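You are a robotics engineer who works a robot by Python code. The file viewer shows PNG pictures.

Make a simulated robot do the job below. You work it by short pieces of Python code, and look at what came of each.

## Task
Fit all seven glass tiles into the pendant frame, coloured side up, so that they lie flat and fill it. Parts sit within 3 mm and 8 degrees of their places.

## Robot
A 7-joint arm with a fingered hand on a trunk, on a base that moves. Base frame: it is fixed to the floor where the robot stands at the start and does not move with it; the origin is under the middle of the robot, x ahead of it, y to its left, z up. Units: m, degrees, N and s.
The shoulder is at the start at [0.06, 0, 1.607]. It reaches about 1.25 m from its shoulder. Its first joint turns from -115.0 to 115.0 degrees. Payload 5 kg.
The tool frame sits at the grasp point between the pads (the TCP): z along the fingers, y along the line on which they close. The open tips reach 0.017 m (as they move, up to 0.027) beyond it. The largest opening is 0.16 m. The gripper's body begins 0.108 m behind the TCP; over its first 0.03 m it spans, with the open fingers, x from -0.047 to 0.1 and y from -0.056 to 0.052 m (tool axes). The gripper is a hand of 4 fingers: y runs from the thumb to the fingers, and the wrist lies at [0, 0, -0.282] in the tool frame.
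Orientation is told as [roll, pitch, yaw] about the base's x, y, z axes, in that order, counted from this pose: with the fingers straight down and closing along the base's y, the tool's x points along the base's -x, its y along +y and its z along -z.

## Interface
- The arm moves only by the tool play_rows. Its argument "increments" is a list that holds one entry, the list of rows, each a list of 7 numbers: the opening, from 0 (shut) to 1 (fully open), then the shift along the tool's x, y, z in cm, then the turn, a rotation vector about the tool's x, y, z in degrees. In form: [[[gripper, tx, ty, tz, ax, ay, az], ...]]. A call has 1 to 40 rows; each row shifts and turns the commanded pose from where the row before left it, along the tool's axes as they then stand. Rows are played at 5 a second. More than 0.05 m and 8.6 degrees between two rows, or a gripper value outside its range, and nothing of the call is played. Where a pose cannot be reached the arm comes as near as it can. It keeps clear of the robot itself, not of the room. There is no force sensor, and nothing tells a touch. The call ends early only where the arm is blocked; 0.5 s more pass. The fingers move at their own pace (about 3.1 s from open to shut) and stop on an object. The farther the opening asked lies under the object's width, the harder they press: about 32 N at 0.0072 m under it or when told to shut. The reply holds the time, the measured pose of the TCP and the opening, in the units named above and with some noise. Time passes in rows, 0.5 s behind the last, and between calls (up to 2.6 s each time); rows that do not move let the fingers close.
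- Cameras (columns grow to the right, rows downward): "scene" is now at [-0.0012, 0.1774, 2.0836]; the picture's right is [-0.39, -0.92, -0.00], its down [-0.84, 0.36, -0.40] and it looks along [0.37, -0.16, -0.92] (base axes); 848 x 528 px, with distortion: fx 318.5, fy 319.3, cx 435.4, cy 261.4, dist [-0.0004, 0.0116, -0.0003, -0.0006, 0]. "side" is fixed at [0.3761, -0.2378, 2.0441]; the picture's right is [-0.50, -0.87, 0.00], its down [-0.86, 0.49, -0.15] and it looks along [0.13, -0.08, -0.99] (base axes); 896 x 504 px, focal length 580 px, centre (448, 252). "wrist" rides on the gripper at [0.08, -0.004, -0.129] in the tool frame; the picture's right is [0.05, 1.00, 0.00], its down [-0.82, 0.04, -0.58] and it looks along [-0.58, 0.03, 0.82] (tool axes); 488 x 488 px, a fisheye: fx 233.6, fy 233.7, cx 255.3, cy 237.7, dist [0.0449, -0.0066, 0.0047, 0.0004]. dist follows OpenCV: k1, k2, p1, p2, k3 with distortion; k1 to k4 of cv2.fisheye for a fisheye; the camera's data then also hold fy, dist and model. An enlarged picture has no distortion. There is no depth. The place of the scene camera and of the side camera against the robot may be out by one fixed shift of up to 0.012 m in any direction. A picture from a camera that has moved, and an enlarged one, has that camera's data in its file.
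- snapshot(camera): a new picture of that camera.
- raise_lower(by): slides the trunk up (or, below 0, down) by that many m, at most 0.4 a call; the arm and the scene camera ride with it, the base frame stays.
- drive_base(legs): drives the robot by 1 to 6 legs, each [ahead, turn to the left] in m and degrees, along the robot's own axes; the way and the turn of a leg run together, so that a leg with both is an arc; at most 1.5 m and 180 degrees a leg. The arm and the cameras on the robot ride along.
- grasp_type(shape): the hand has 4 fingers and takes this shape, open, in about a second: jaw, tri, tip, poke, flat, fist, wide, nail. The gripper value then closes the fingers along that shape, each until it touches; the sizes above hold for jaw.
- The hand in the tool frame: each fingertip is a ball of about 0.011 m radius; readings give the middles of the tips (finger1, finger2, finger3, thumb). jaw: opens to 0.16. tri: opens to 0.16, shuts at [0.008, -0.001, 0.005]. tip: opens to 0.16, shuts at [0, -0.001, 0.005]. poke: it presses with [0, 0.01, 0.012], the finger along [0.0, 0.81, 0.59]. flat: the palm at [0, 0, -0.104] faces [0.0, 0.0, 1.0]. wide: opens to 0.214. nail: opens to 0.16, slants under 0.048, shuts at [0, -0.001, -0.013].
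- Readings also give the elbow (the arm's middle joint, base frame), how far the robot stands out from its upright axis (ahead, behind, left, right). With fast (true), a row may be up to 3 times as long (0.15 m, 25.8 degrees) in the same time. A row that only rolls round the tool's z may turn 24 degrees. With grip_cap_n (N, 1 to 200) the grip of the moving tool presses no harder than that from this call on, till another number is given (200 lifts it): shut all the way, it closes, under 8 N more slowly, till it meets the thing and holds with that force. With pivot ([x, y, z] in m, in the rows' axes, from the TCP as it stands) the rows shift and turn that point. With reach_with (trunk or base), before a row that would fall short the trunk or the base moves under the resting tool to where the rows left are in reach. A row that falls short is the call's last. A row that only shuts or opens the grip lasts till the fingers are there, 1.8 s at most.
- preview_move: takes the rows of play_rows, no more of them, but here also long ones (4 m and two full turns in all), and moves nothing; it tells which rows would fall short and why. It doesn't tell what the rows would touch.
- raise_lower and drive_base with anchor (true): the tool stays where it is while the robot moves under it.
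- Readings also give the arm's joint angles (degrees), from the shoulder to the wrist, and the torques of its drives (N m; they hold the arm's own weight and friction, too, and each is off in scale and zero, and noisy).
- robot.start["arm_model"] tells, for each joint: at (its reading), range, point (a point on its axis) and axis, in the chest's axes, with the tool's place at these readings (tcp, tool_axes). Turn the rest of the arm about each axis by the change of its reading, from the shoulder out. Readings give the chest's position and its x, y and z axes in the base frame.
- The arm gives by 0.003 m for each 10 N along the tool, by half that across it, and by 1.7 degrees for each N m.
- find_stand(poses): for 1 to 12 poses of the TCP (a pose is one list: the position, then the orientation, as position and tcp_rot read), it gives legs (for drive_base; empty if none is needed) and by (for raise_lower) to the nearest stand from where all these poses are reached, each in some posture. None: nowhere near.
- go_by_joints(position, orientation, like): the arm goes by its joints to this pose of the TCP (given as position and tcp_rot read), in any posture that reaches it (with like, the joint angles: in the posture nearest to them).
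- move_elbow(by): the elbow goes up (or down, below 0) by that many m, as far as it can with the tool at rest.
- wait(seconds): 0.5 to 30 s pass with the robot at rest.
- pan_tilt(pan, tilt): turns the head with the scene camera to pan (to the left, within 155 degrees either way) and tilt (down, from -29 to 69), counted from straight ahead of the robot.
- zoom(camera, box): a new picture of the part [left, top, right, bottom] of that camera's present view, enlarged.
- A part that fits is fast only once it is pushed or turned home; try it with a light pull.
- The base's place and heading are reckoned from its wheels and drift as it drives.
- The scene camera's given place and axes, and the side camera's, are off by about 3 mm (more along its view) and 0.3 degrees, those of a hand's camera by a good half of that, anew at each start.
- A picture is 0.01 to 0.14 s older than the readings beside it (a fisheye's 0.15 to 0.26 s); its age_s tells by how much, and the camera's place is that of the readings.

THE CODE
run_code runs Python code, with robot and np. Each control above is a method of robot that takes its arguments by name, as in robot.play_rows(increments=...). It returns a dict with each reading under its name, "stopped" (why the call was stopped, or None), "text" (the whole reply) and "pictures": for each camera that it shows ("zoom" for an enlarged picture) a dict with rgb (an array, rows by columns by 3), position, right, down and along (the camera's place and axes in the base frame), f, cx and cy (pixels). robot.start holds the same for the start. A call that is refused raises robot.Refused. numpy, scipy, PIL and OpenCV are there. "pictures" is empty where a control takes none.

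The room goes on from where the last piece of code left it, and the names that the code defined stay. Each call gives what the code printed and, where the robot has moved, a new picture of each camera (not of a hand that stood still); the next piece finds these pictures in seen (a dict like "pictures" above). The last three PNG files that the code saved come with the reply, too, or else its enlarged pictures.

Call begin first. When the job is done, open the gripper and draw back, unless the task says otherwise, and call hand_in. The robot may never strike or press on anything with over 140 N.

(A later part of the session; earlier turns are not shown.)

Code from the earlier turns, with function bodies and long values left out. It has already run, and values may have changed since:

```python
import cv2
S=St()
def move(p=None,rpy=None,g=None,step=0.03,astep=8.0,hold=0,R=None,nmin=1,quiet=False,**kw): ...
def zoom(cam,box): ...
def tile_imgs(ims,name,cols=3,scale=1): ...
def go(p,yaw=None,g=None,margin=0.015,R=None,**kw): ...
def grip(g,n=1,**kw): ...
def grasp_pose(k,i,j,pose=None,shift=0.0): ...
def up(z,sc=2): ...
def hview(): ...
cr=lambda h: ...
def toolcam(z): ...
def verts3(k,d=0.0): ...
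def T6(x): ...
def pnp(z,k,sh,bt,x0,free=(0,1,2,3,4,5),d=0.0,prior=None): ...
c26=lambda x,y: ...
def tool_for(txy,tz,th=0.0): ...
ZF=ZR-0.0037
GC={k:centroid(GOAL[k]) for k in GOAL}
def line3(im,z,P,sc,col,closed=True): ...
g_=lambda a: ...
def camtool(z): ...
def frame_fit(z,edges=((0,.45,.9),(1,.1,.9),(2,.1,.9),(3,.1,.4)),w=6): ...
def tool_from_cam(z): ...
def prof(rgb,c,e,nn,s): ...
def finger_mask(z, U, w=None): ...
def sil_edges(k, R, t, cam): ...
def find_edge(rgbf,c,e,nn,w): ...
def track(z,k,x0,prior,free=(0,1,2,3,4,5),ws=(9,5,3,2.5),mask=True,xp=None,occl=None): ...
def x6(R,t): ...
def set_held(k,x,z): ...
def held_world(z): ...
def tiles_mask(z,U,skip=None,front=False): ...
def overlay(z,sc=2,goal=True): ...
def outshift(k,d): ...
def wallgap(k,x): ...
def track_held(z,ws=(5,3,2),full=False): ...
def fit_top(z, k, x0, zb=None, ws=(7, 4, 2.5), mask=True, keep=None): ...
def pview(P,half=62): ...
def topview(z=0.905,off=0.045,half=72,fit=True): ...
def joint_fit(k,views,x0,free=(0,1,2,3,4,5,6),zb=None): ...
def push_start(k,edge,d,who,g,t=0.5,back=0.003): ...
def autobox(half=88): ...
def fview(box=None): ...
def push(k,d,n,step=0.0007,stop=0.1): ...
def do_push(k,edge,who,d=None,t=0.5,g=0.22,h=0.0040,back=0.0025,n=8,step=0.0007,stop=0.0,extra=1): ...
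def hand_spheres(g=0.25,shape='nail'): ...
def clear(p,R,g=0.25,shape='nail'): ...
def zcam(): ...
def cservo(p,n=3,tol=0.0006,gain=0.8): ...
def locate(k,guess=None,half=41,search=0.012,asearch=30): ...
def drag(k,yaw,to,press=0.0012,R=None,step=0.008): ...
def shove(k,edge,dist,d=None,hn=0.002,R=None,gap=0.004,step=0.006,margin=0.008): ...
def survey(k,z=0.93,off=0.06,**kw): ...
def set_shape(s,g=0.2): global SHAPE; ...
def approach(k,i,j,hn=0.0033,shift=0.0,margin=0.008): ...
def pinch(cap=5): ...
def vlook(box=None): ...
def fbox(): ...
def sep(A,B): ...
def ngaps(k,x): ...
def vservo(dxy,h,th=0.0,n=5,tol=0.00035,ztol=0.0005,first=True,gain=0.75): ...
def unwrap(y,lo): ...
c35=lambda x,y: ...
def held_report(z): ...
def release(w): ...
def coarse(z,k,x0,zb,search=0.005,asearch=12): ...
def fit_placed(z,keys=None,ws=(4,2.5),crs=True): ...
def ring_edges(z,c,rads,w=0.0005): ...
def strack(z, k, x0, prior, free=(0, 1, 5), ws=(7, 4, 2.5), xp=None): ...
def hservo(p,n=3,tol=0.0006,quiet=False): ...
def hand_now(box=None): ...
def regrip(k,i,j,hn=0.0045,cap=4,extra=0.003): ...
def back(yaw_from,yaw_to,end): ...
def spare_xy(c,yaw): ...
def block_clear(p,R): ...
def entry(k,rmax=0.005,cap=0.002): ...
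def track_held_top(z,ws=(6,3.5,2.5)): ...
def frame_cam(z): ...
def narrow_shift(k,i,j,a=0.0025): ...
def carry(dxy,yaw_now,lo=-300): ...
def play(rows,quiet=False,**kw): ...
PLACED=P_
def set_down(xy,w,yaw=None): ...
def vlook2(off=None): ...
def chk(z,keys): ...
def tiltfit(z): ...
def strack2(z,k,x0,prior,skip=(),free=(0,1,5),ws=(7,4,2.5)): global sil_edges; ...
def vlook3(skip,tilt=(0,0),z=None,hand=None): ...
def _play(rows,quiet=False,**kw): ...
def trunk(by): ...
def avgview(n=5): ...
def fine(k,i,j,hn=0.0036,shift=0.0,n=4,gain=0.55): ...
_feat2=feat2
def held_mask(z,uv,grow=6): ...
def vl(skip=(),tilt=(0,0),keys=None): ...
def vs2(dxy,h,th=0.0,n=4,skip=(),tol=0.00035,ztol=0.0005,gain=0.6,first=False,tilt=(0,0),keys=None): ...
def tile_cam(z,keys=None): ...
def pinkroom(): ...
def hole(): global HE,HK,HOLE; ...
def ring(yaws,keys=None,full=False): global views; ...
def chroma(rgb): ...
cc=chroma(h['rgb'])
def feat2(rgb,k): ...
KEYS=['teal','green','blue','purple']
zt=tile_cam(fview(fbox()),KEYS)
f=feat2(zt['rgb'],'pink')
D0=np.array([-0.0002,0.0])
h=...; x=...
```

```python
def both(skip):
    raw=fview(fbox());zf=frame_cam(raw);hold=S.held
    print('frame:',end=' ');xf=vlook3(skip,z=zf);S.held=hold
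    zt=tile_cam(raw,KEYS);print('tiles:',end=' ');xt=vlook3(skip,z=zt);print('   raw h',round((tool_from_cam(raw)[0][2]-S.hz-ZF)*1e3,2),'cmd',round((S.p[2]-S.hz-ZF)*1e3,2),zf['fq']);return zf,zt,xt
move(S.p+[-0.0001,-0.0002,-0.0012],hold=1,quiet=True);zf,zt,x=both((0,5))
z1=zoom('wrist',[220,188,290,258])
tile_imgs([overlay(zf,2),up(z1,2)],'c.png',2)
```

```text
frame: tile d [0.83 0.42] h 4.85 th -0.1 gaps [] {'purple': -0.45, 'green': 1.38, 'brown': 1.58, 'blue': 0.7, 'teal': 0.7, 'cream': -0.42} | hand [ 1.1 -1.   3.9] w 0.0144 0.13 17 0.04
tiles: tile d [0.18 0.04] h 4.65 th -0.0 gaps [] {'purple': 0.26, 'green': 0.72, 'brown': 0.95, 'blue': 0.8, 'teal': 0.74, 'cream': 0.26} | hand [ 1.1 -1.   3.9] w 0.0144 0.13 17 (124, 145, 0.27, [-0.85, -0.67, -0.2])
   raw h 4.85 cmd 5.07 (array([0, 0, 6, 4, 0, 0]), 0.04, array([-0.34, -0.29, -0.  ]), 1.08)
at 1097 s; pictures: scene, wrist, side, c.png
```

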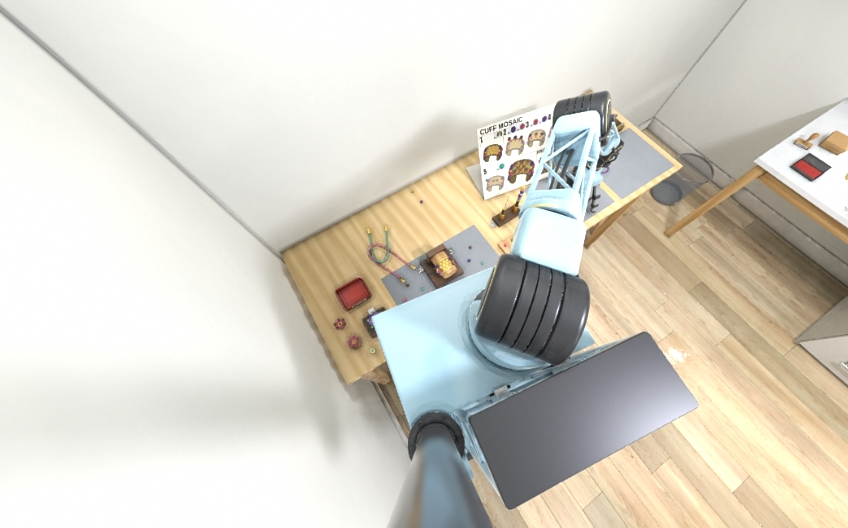

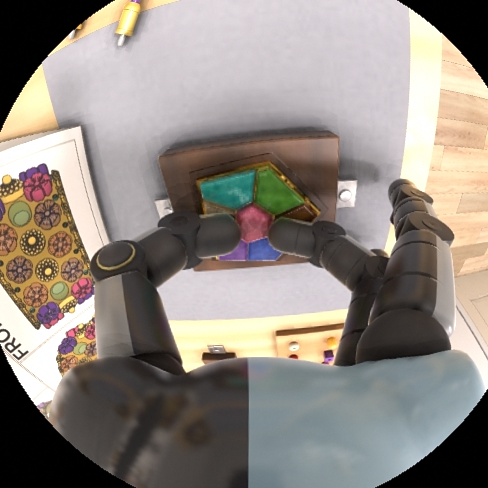

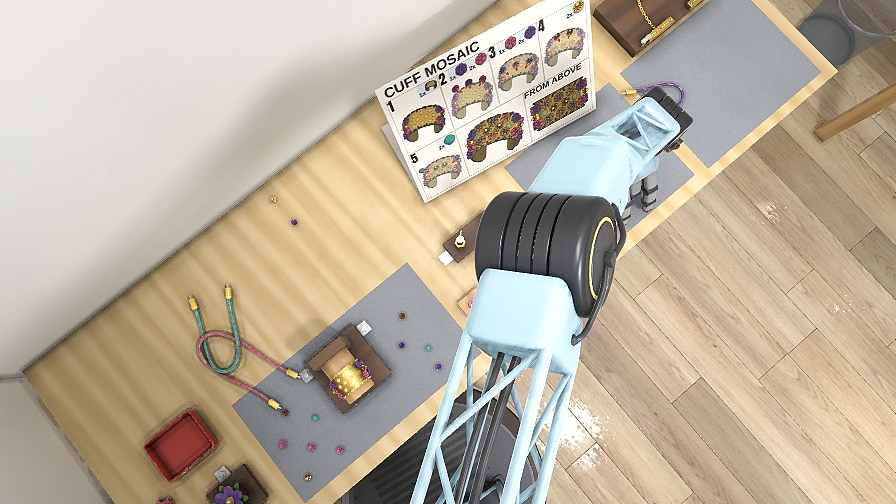

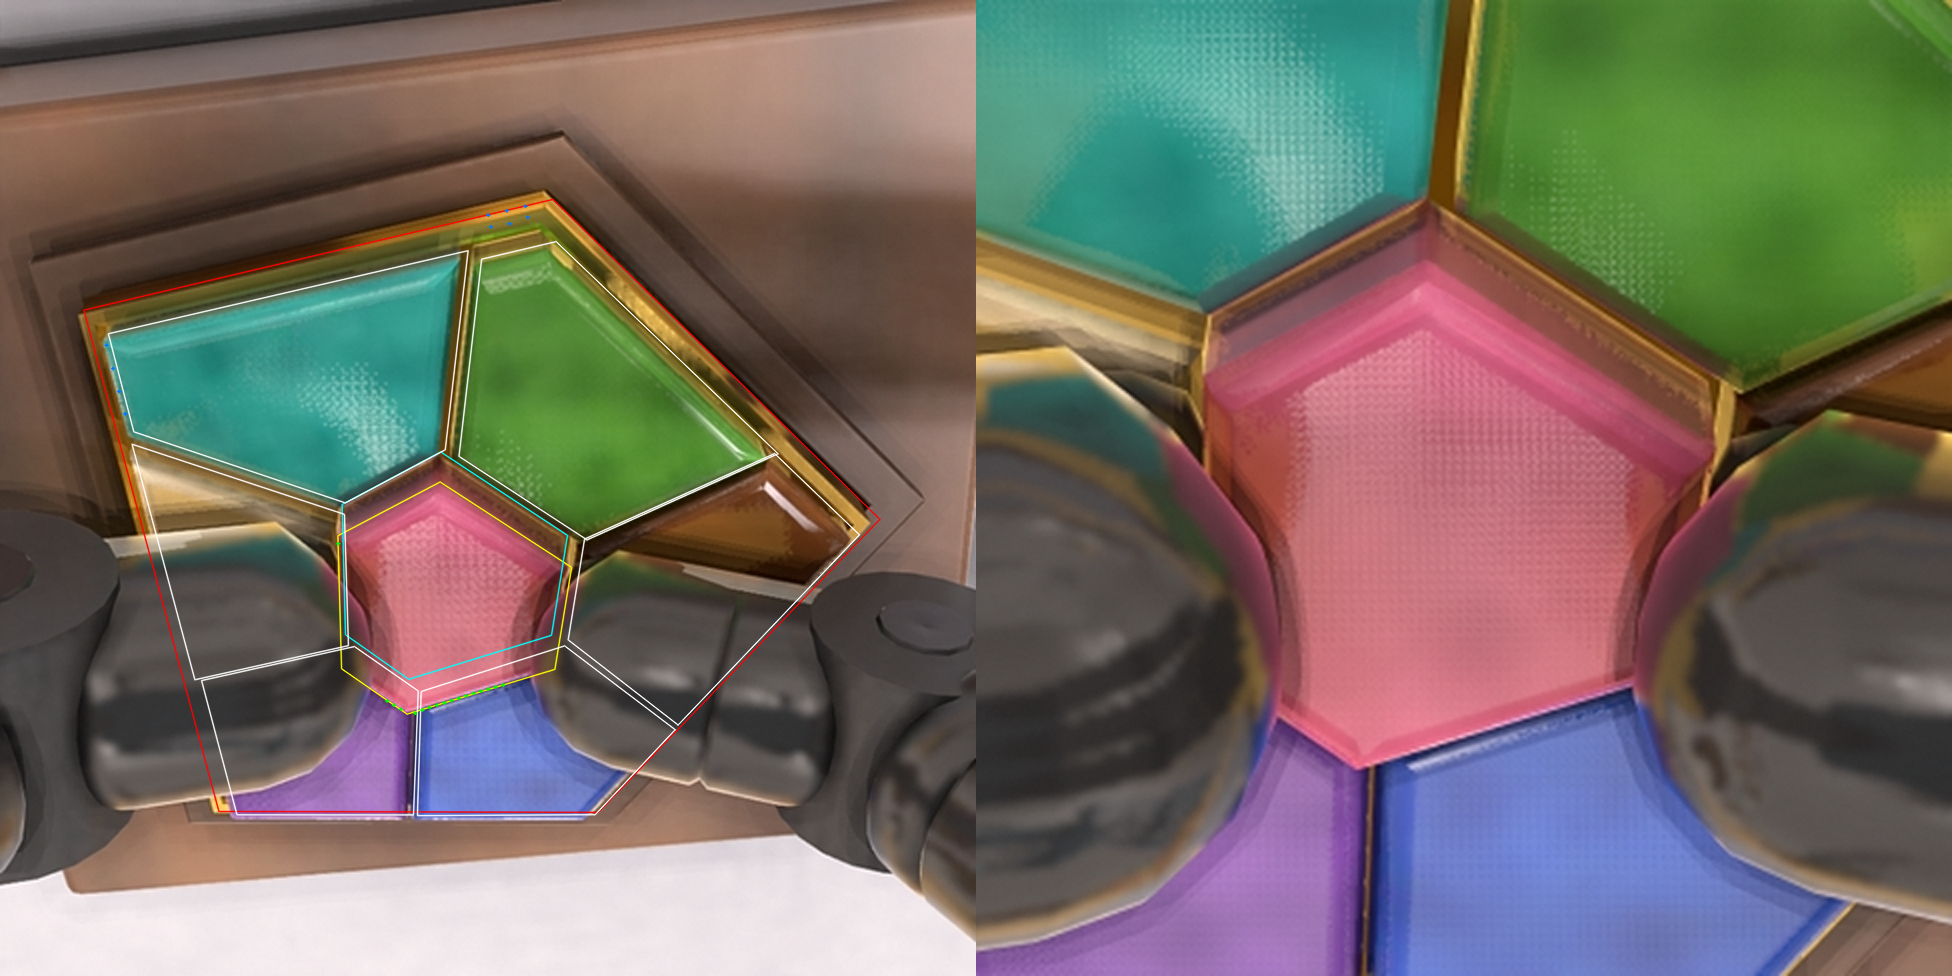

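```python
move(S.p+[-0.0002,0,-0.0010],hold=1,quiet=True);zf,zt,x=both((0,5));ims=[up(zoom('wrist',[220,188,290,258]),2)]
move(S.p+[0,0,-0.0007],hold=1,quiet=True);zf,zt,x=both((0,5));ims.append(up(zoom('wrist',[220,188,290,258]),2));print(zt['tips'])
tile_imgs(ims,'c.png',2)
```

```text
frame: tile d [0.11 0.55] h 4.12 th -0.2 gaps [] {'purple': -0.12, 'green': 1.08, 'brown': 0.84, 'blue': 0.27, 'teal': 1.2, 'cream': 0.28} | hand [ 1.  -1.   3.9] w 0.0144 0.16 17 0.05
tiles: tile d [-0.47  0.21] h 3.78 th -0.2 gaps [] {'purple': 0.5, 'green': 0.49, 'brown': 0.28, 'blue': 0.34, 'teal': 1.24, 'cream': 0.88} | hand [ 1.  -1.   3.9] w 0.0144 0.16 17 (120, 145, 0.28, [-0.24, -0.88, -0.35])
   raw h 4.12 cmd 4.07 (array([0, 0, 6, 4, 0, 0]), 0.05, array([ 0.28, -0.55,  0.  ]), 1.05)
frame: tile d [0.08 0.54] h 4.12 th -0.2 gaps [] {'purple': -0.09, 'green': 1.06, 'brown': 0.82, 'blue': 0.28, 'teal': 1.2, 'cream': 0.31} | hand [ 1.  -0.9  3.9] w 0.0144 0.11 16 0.04
tiles: tile d [-0.52  0.22] h 3.77 th -0.2 gaps [] {'purple': 0.53, 'green': 0.48, 'brown': 0.23, 'blue': 0.32, 'teal': 1.28, 'cream': 0.93} | hand [ 1.  -0.9  3.9] w 0.0144 0.11 16 (121, 145, 0.25, [-0.23, -0.85, -0.35])
   raw h 4.12 cmd 3.37 (array([0, 0, 5, 4, 0, 0]), 0.04, array([ 0.31, -0.54, -0.  ]), 1.06)
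[[0.0297, 0.1003, 0.0018], [0.0008, 0.018, -0.0111], [-0.0301, 0.0996, 0.0022], [0.0005, -0.021, -0.0134]]
at 1099 s; pictures: scene, wrist, side, c.png
```

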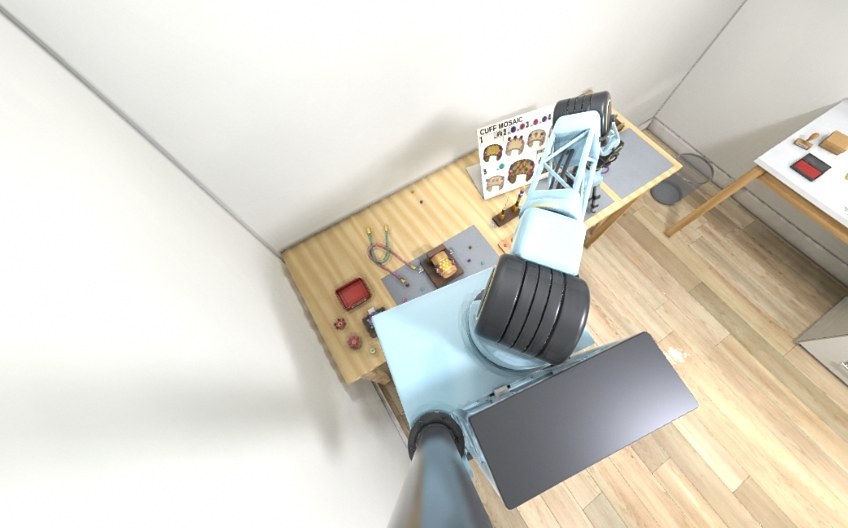

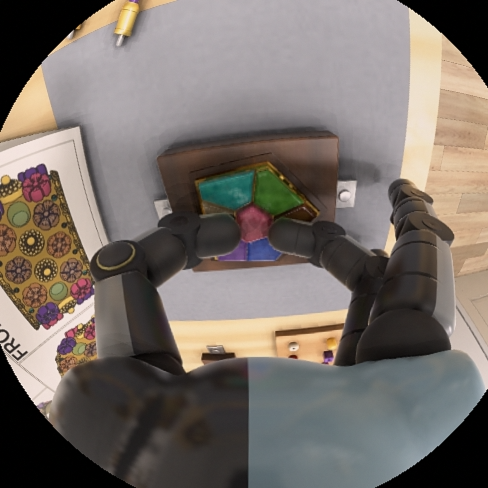

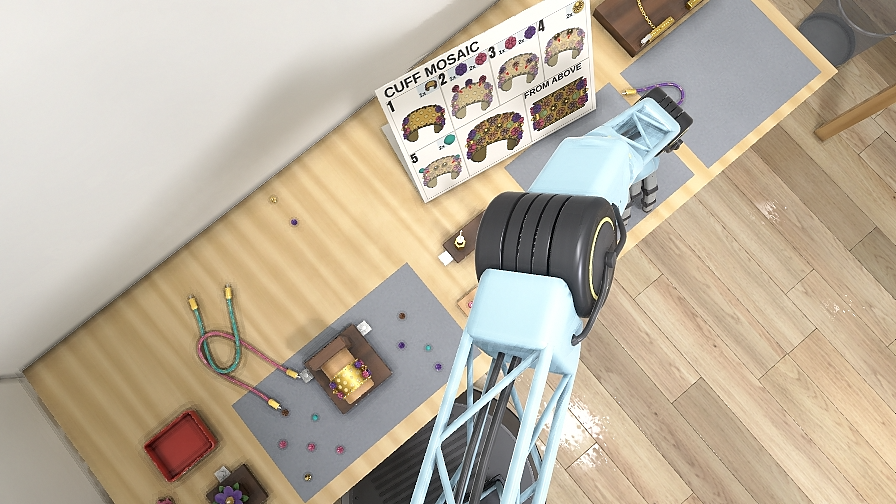

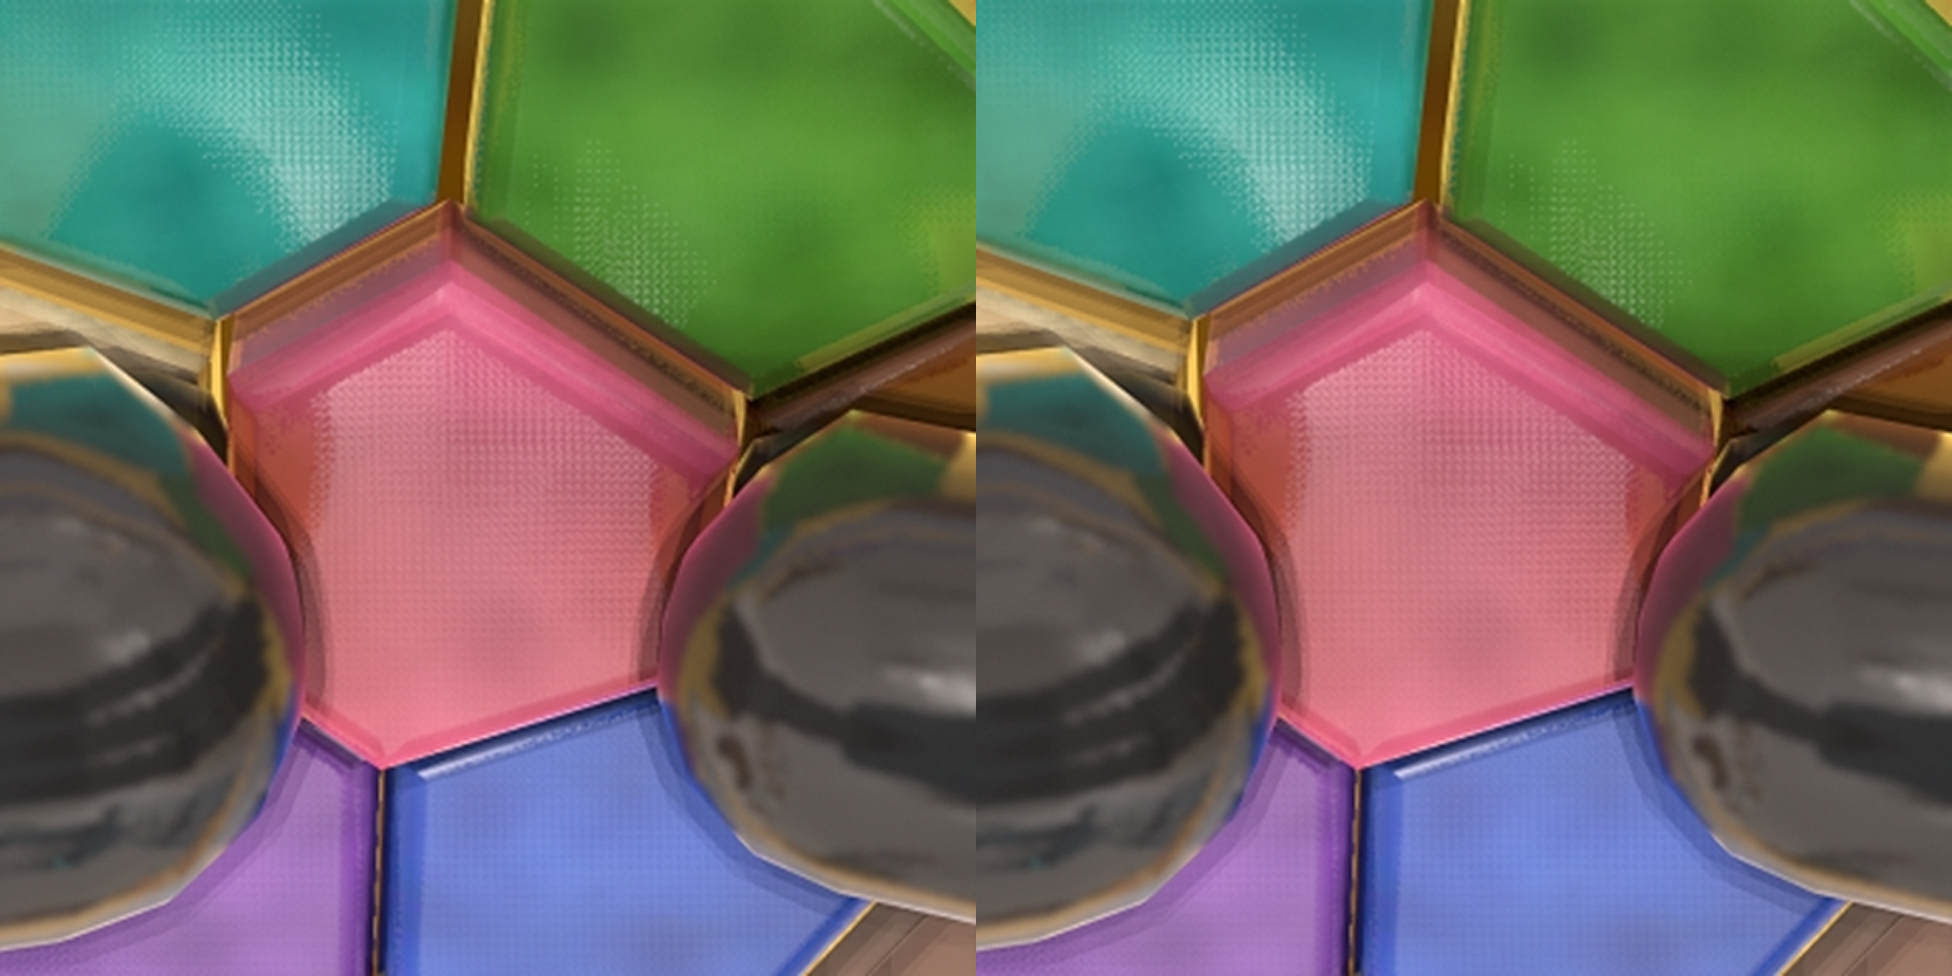

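```python
move(S.p+[0.0001,0,0.0004],hold=1,quiet=True)
grip((0.0228+0.001)/0.16,3);im1=up(zoom('wrist',[220,188,290,258]),2)
S.held=None;PLACED['pink']=np.r_[GC['pink']+D0,ZF,0,0,0]
move(S.p+[0,0,0.028],step=0.005,quiet=True)
z=topview(0.905,0.03,fit=False)
tile_imgs([im1,overlay(z,2)],'c.png',2)
```

```text
g 0.14875000000000002 w 0.0223 [[0.0294, 0.1235, -0.0141], [-0.0002, 0.0224, -0.0111], [-0.0299, 0.1239, -0.014], [0.0003, -0.0248, -0.0139]] t 1101.4
(array([ 0, 48,  5, 20,  0, 51]), 0.02, array([-1.06, -1.06, -0.17]), 3.77)
at 1105 s; pictures: scene, wrist, side, c.png
```

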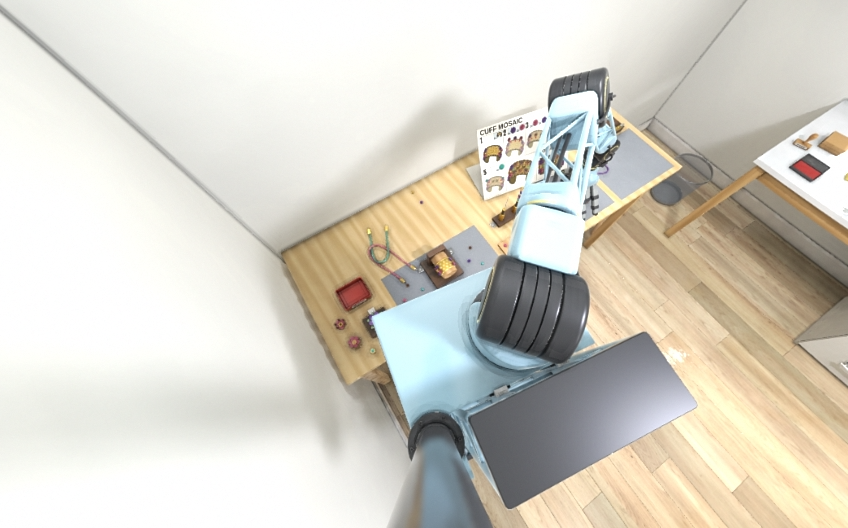

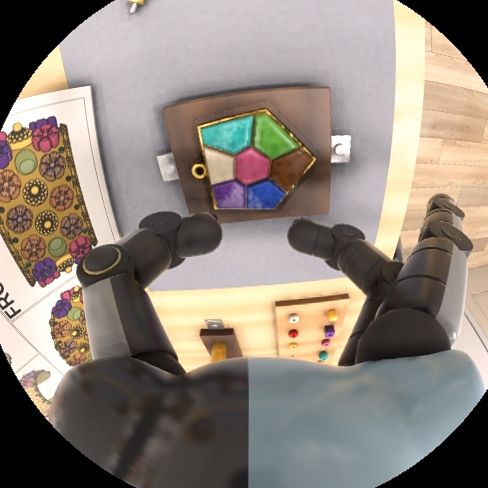

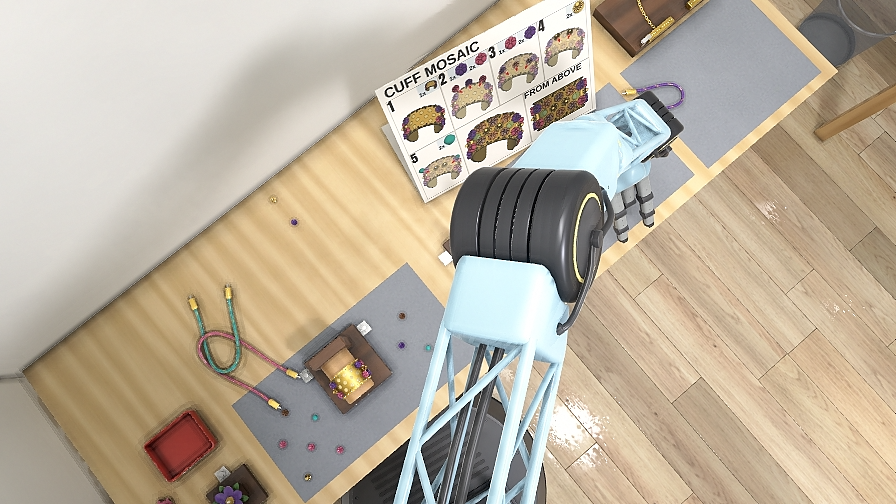

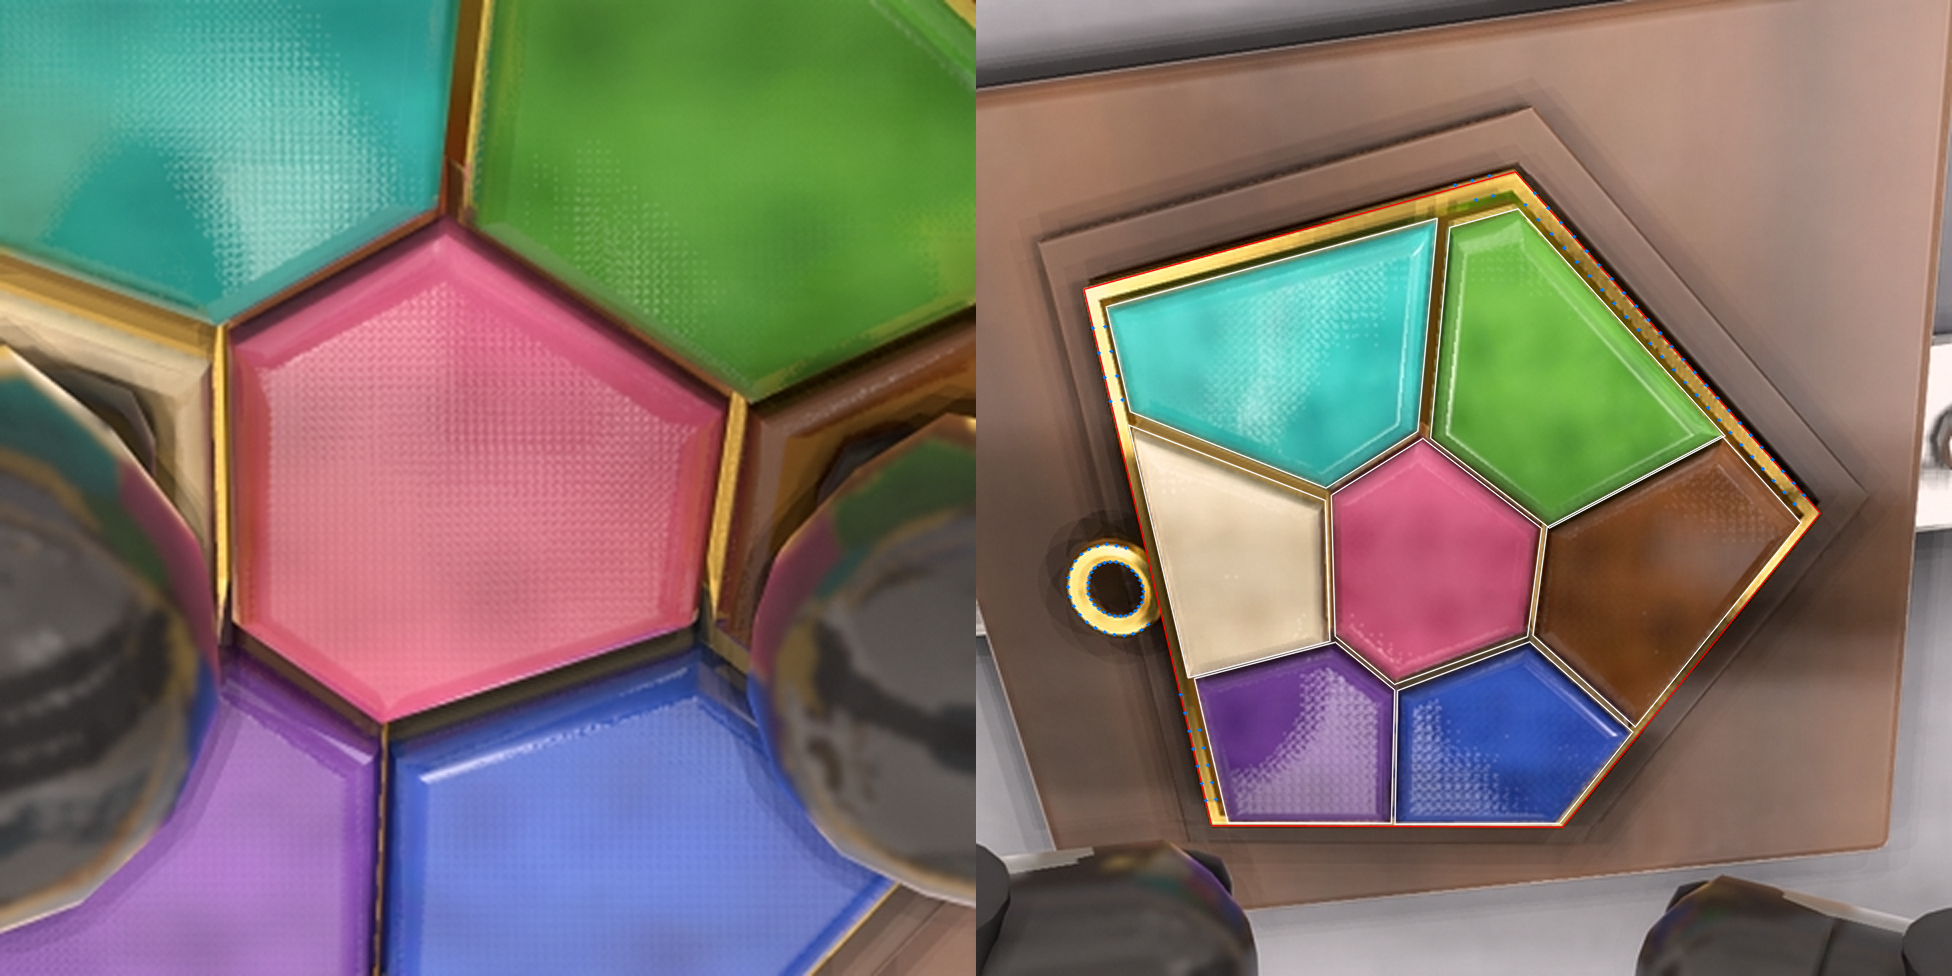

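```python
feat2=_feat2
views=[z]
for yw in(-205,-145):
    go([0.495,-0.69,0.93],yw,quiet=True);views.append(topview(0.905,0.03,fit=False))
go([0.47,-0.69,0.97],-145,quiet=True);go([0.46,-0.69,0.97],-60,quiet=True);go([0.48,-0.69,0.95],10,quiet=True);views.append(topview(0.905,0.03,fit=False))
for k in PLACED:
    x=joint_fit(k,views,PLACED[k],free=(0,1,2,3,4,5))
    PLACED[k]=np.r_[x[:2],ZF,0,0,x[5]]
tile_imgs([overlay(v,1.5) for v in views],'c.png',2)
```

```text
(array([ 0,  0, 42, 48,  0, 51]), 0.02, array([-0.77, -1.7 ,  0.24]), 3.76)
(array([ 0,  0,  6, 48, 48, 51]), 0.02, array([ 0.35, -0.71,  0.42]), 3.7)
(array([36, 36,  4,  0,  0, 47]), 0.04, array([-1.21, -1.89, -0.14]), 3.4)
purple d [0.02 0.87] h -0.07 tilt [-1.  -1.2] th 0.0 delta 0.1 gaps [0.71, 0.01] rms 0.11
green d [-0.95 -0.23] h 0.34 tilt [ 1.1 -0.6] th 0.0 delta 0.1 gaps [0.09, 0.94] rms 0.09
brown d [-1.   -0.27] h -0.02 tilt [-0.2 -0.3] th -0.0 delta 0.1 gaps [0.15, 0.02] rms 0.1
blue d [-0.79  0.84] h -0.2 tilt [-1.1  0.1] th 0.6 delta 0.1 gaps [-0.14, -0.28] rms 0.14
teal d [ 0.49 -0.91] h -0.07 tilt [ 0.3 -0.6] th -0.2 delta 0.1 gaps [-0.18, 0.54] rms 0.1
cream d [0.85 0.8 ] h 0.23 tilt [-1.5  0.4] th -0.1 delta 0.1 gaps [-0.1] rms 0.24
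pink d [-0.14 -0.52] h 0.4 tilt [-0.2  0.3] th 0.1 delta 0.1 gaps [] rms 0.07
at 1121 s; pictures: scene, wrist, side, c.png
```

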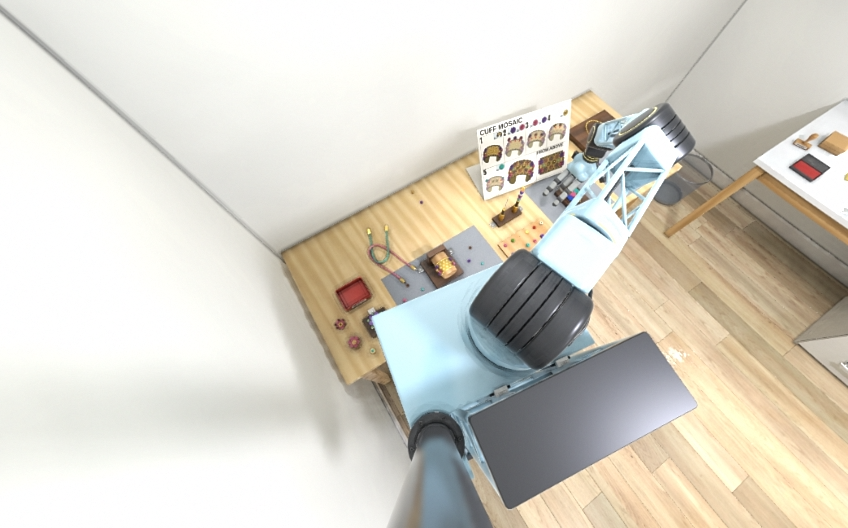

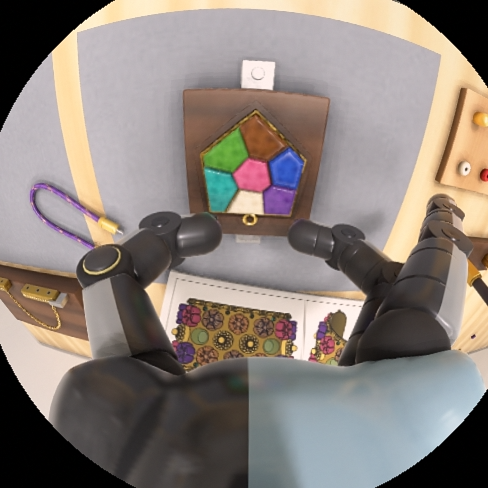

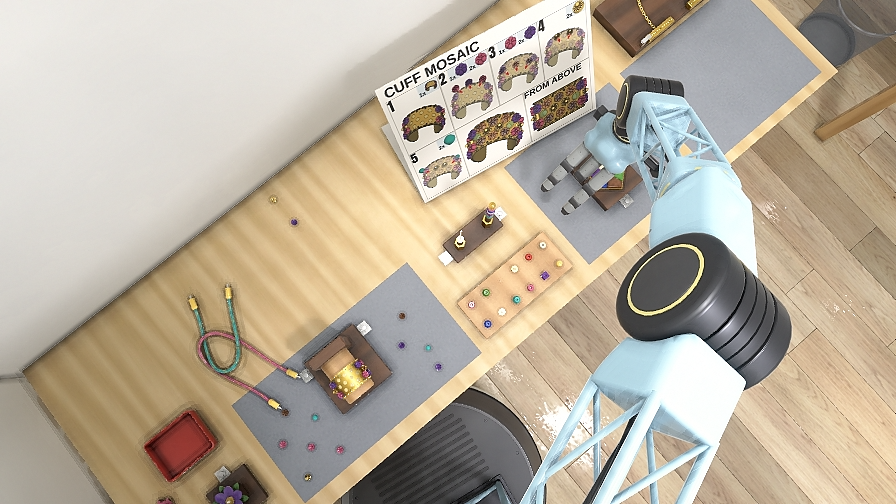

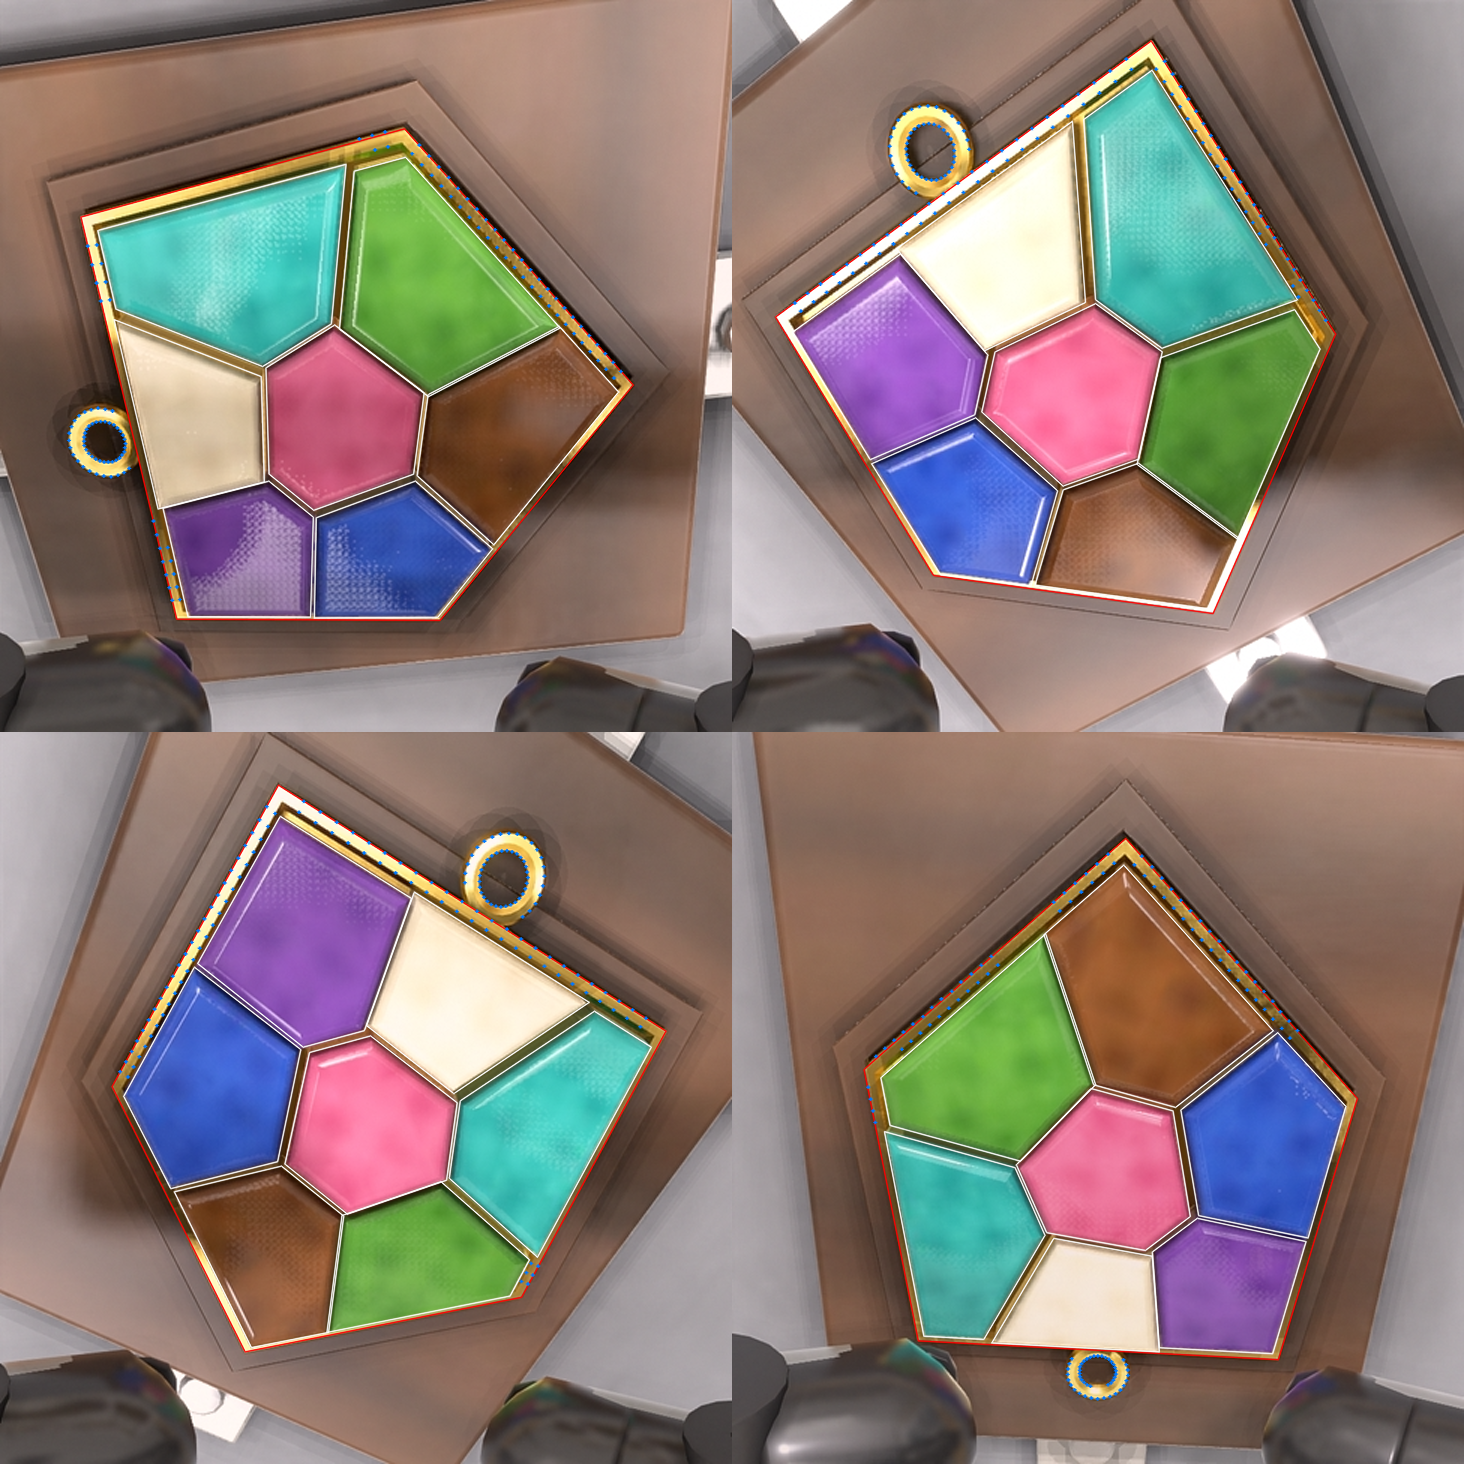

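```python
go([0.48,-0.69,1.02],quiet=True)
go([0.36,-0.70,1.12],-20,quiet=True)
grip(1.0,10)
go([0.25,-0.72,1.15],-40,quiet=True)
robot.wait(seconds=2)
s1=robot.snapshot(camera='side')['pictures']['side']['rgb'];s0=robot.start['pictures']['side']['rgb']
zz=zoom('side',[555,125,660,225])
tile_imgs([s0,s1],'c.png',1,1.5);tile_imgs([zz['rgb']],'b.png',1,1.5)
```

```text
g 1.0 w 0.16 [[0.0299, 0.1237, -0.0155], [0.0002, 0.0912, 0.0062], [-0.0301, 0.1244, -0.0153], [0.0001, -0.0926, 0.0046]] t 1127.9
at 1131 s; pictures: scene, wrist, side, c.png, b.png
```

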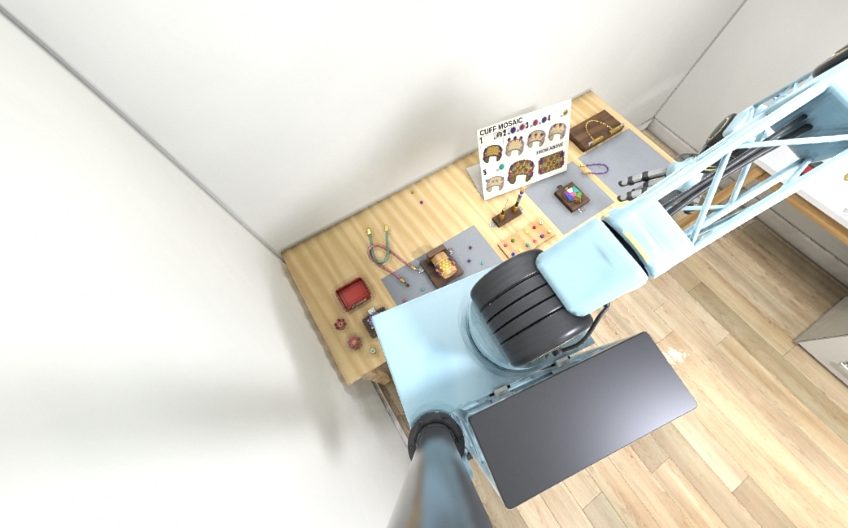

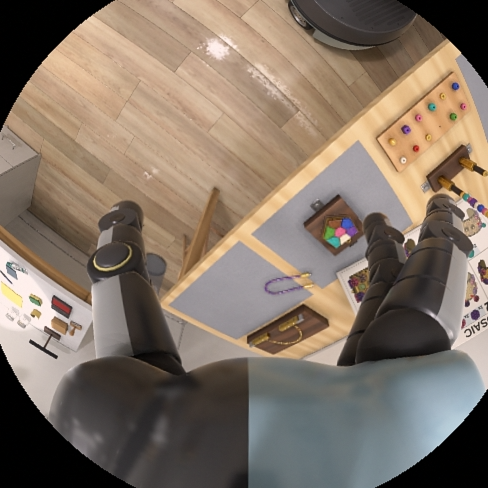

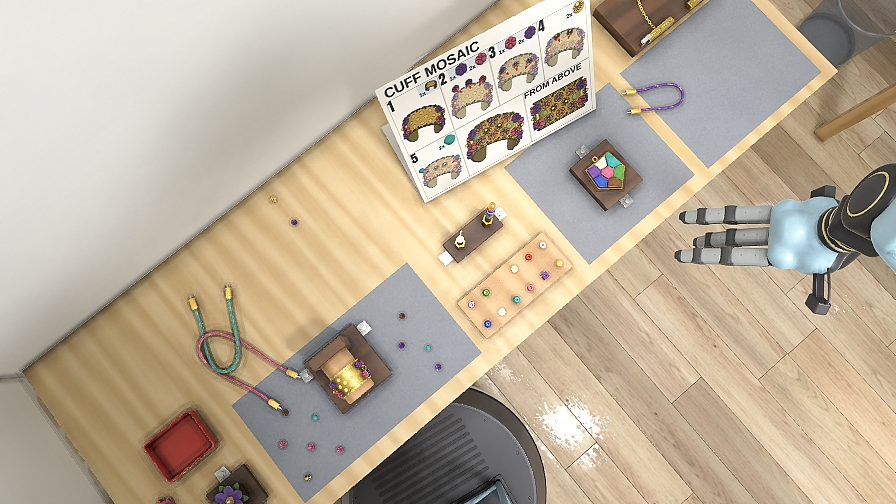

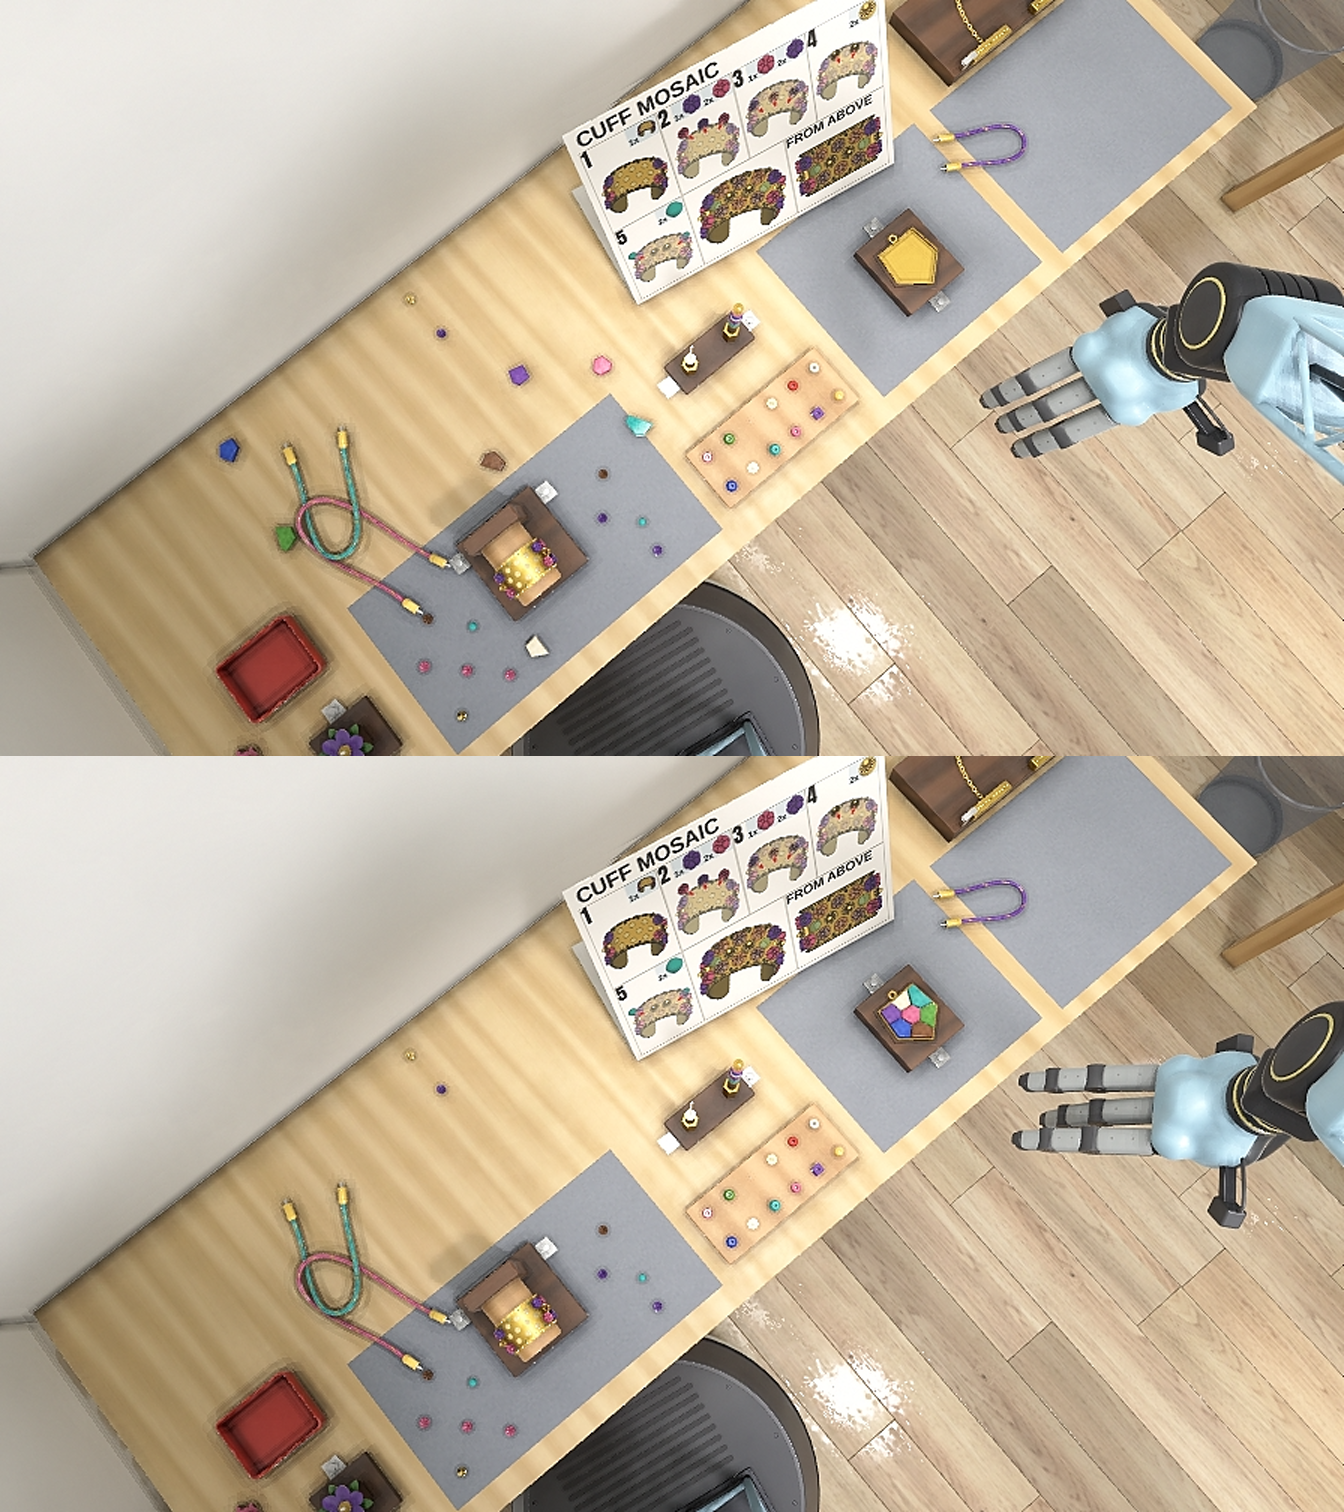

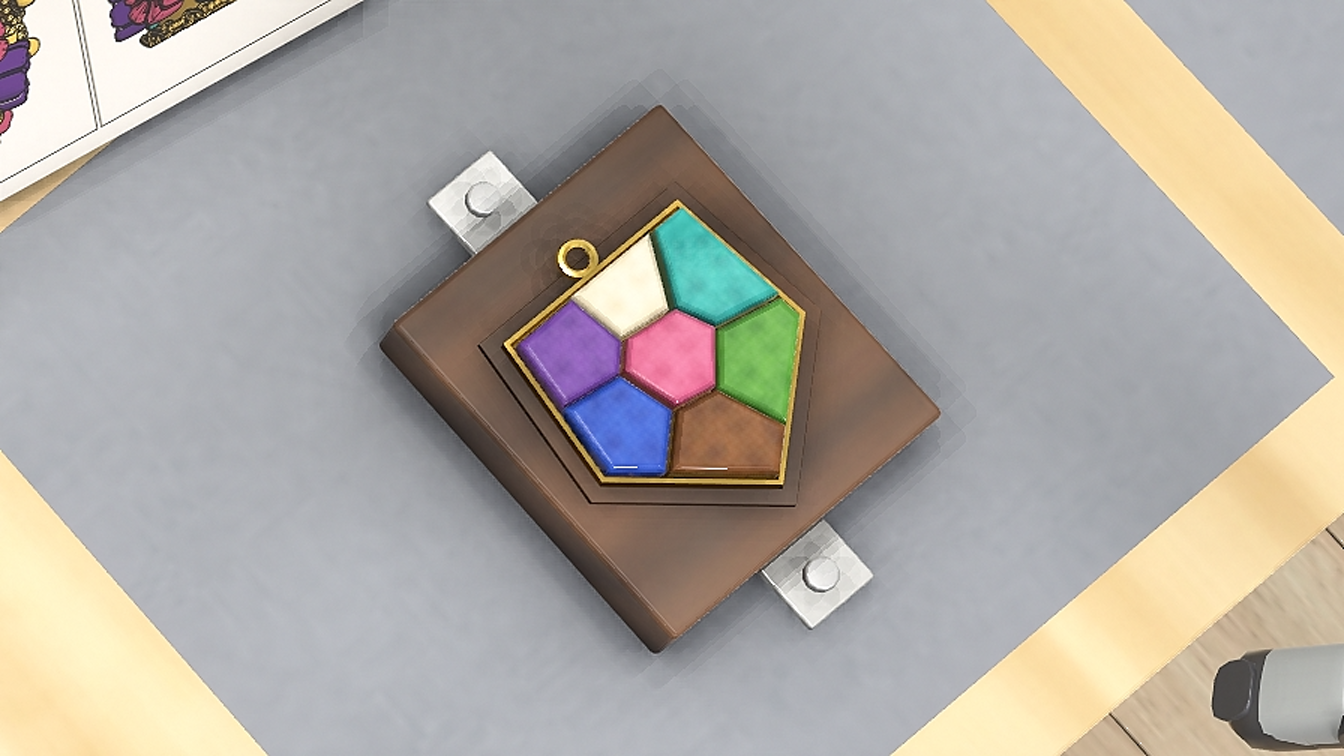

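Request:
hand_in()

```text
Handed in.
```

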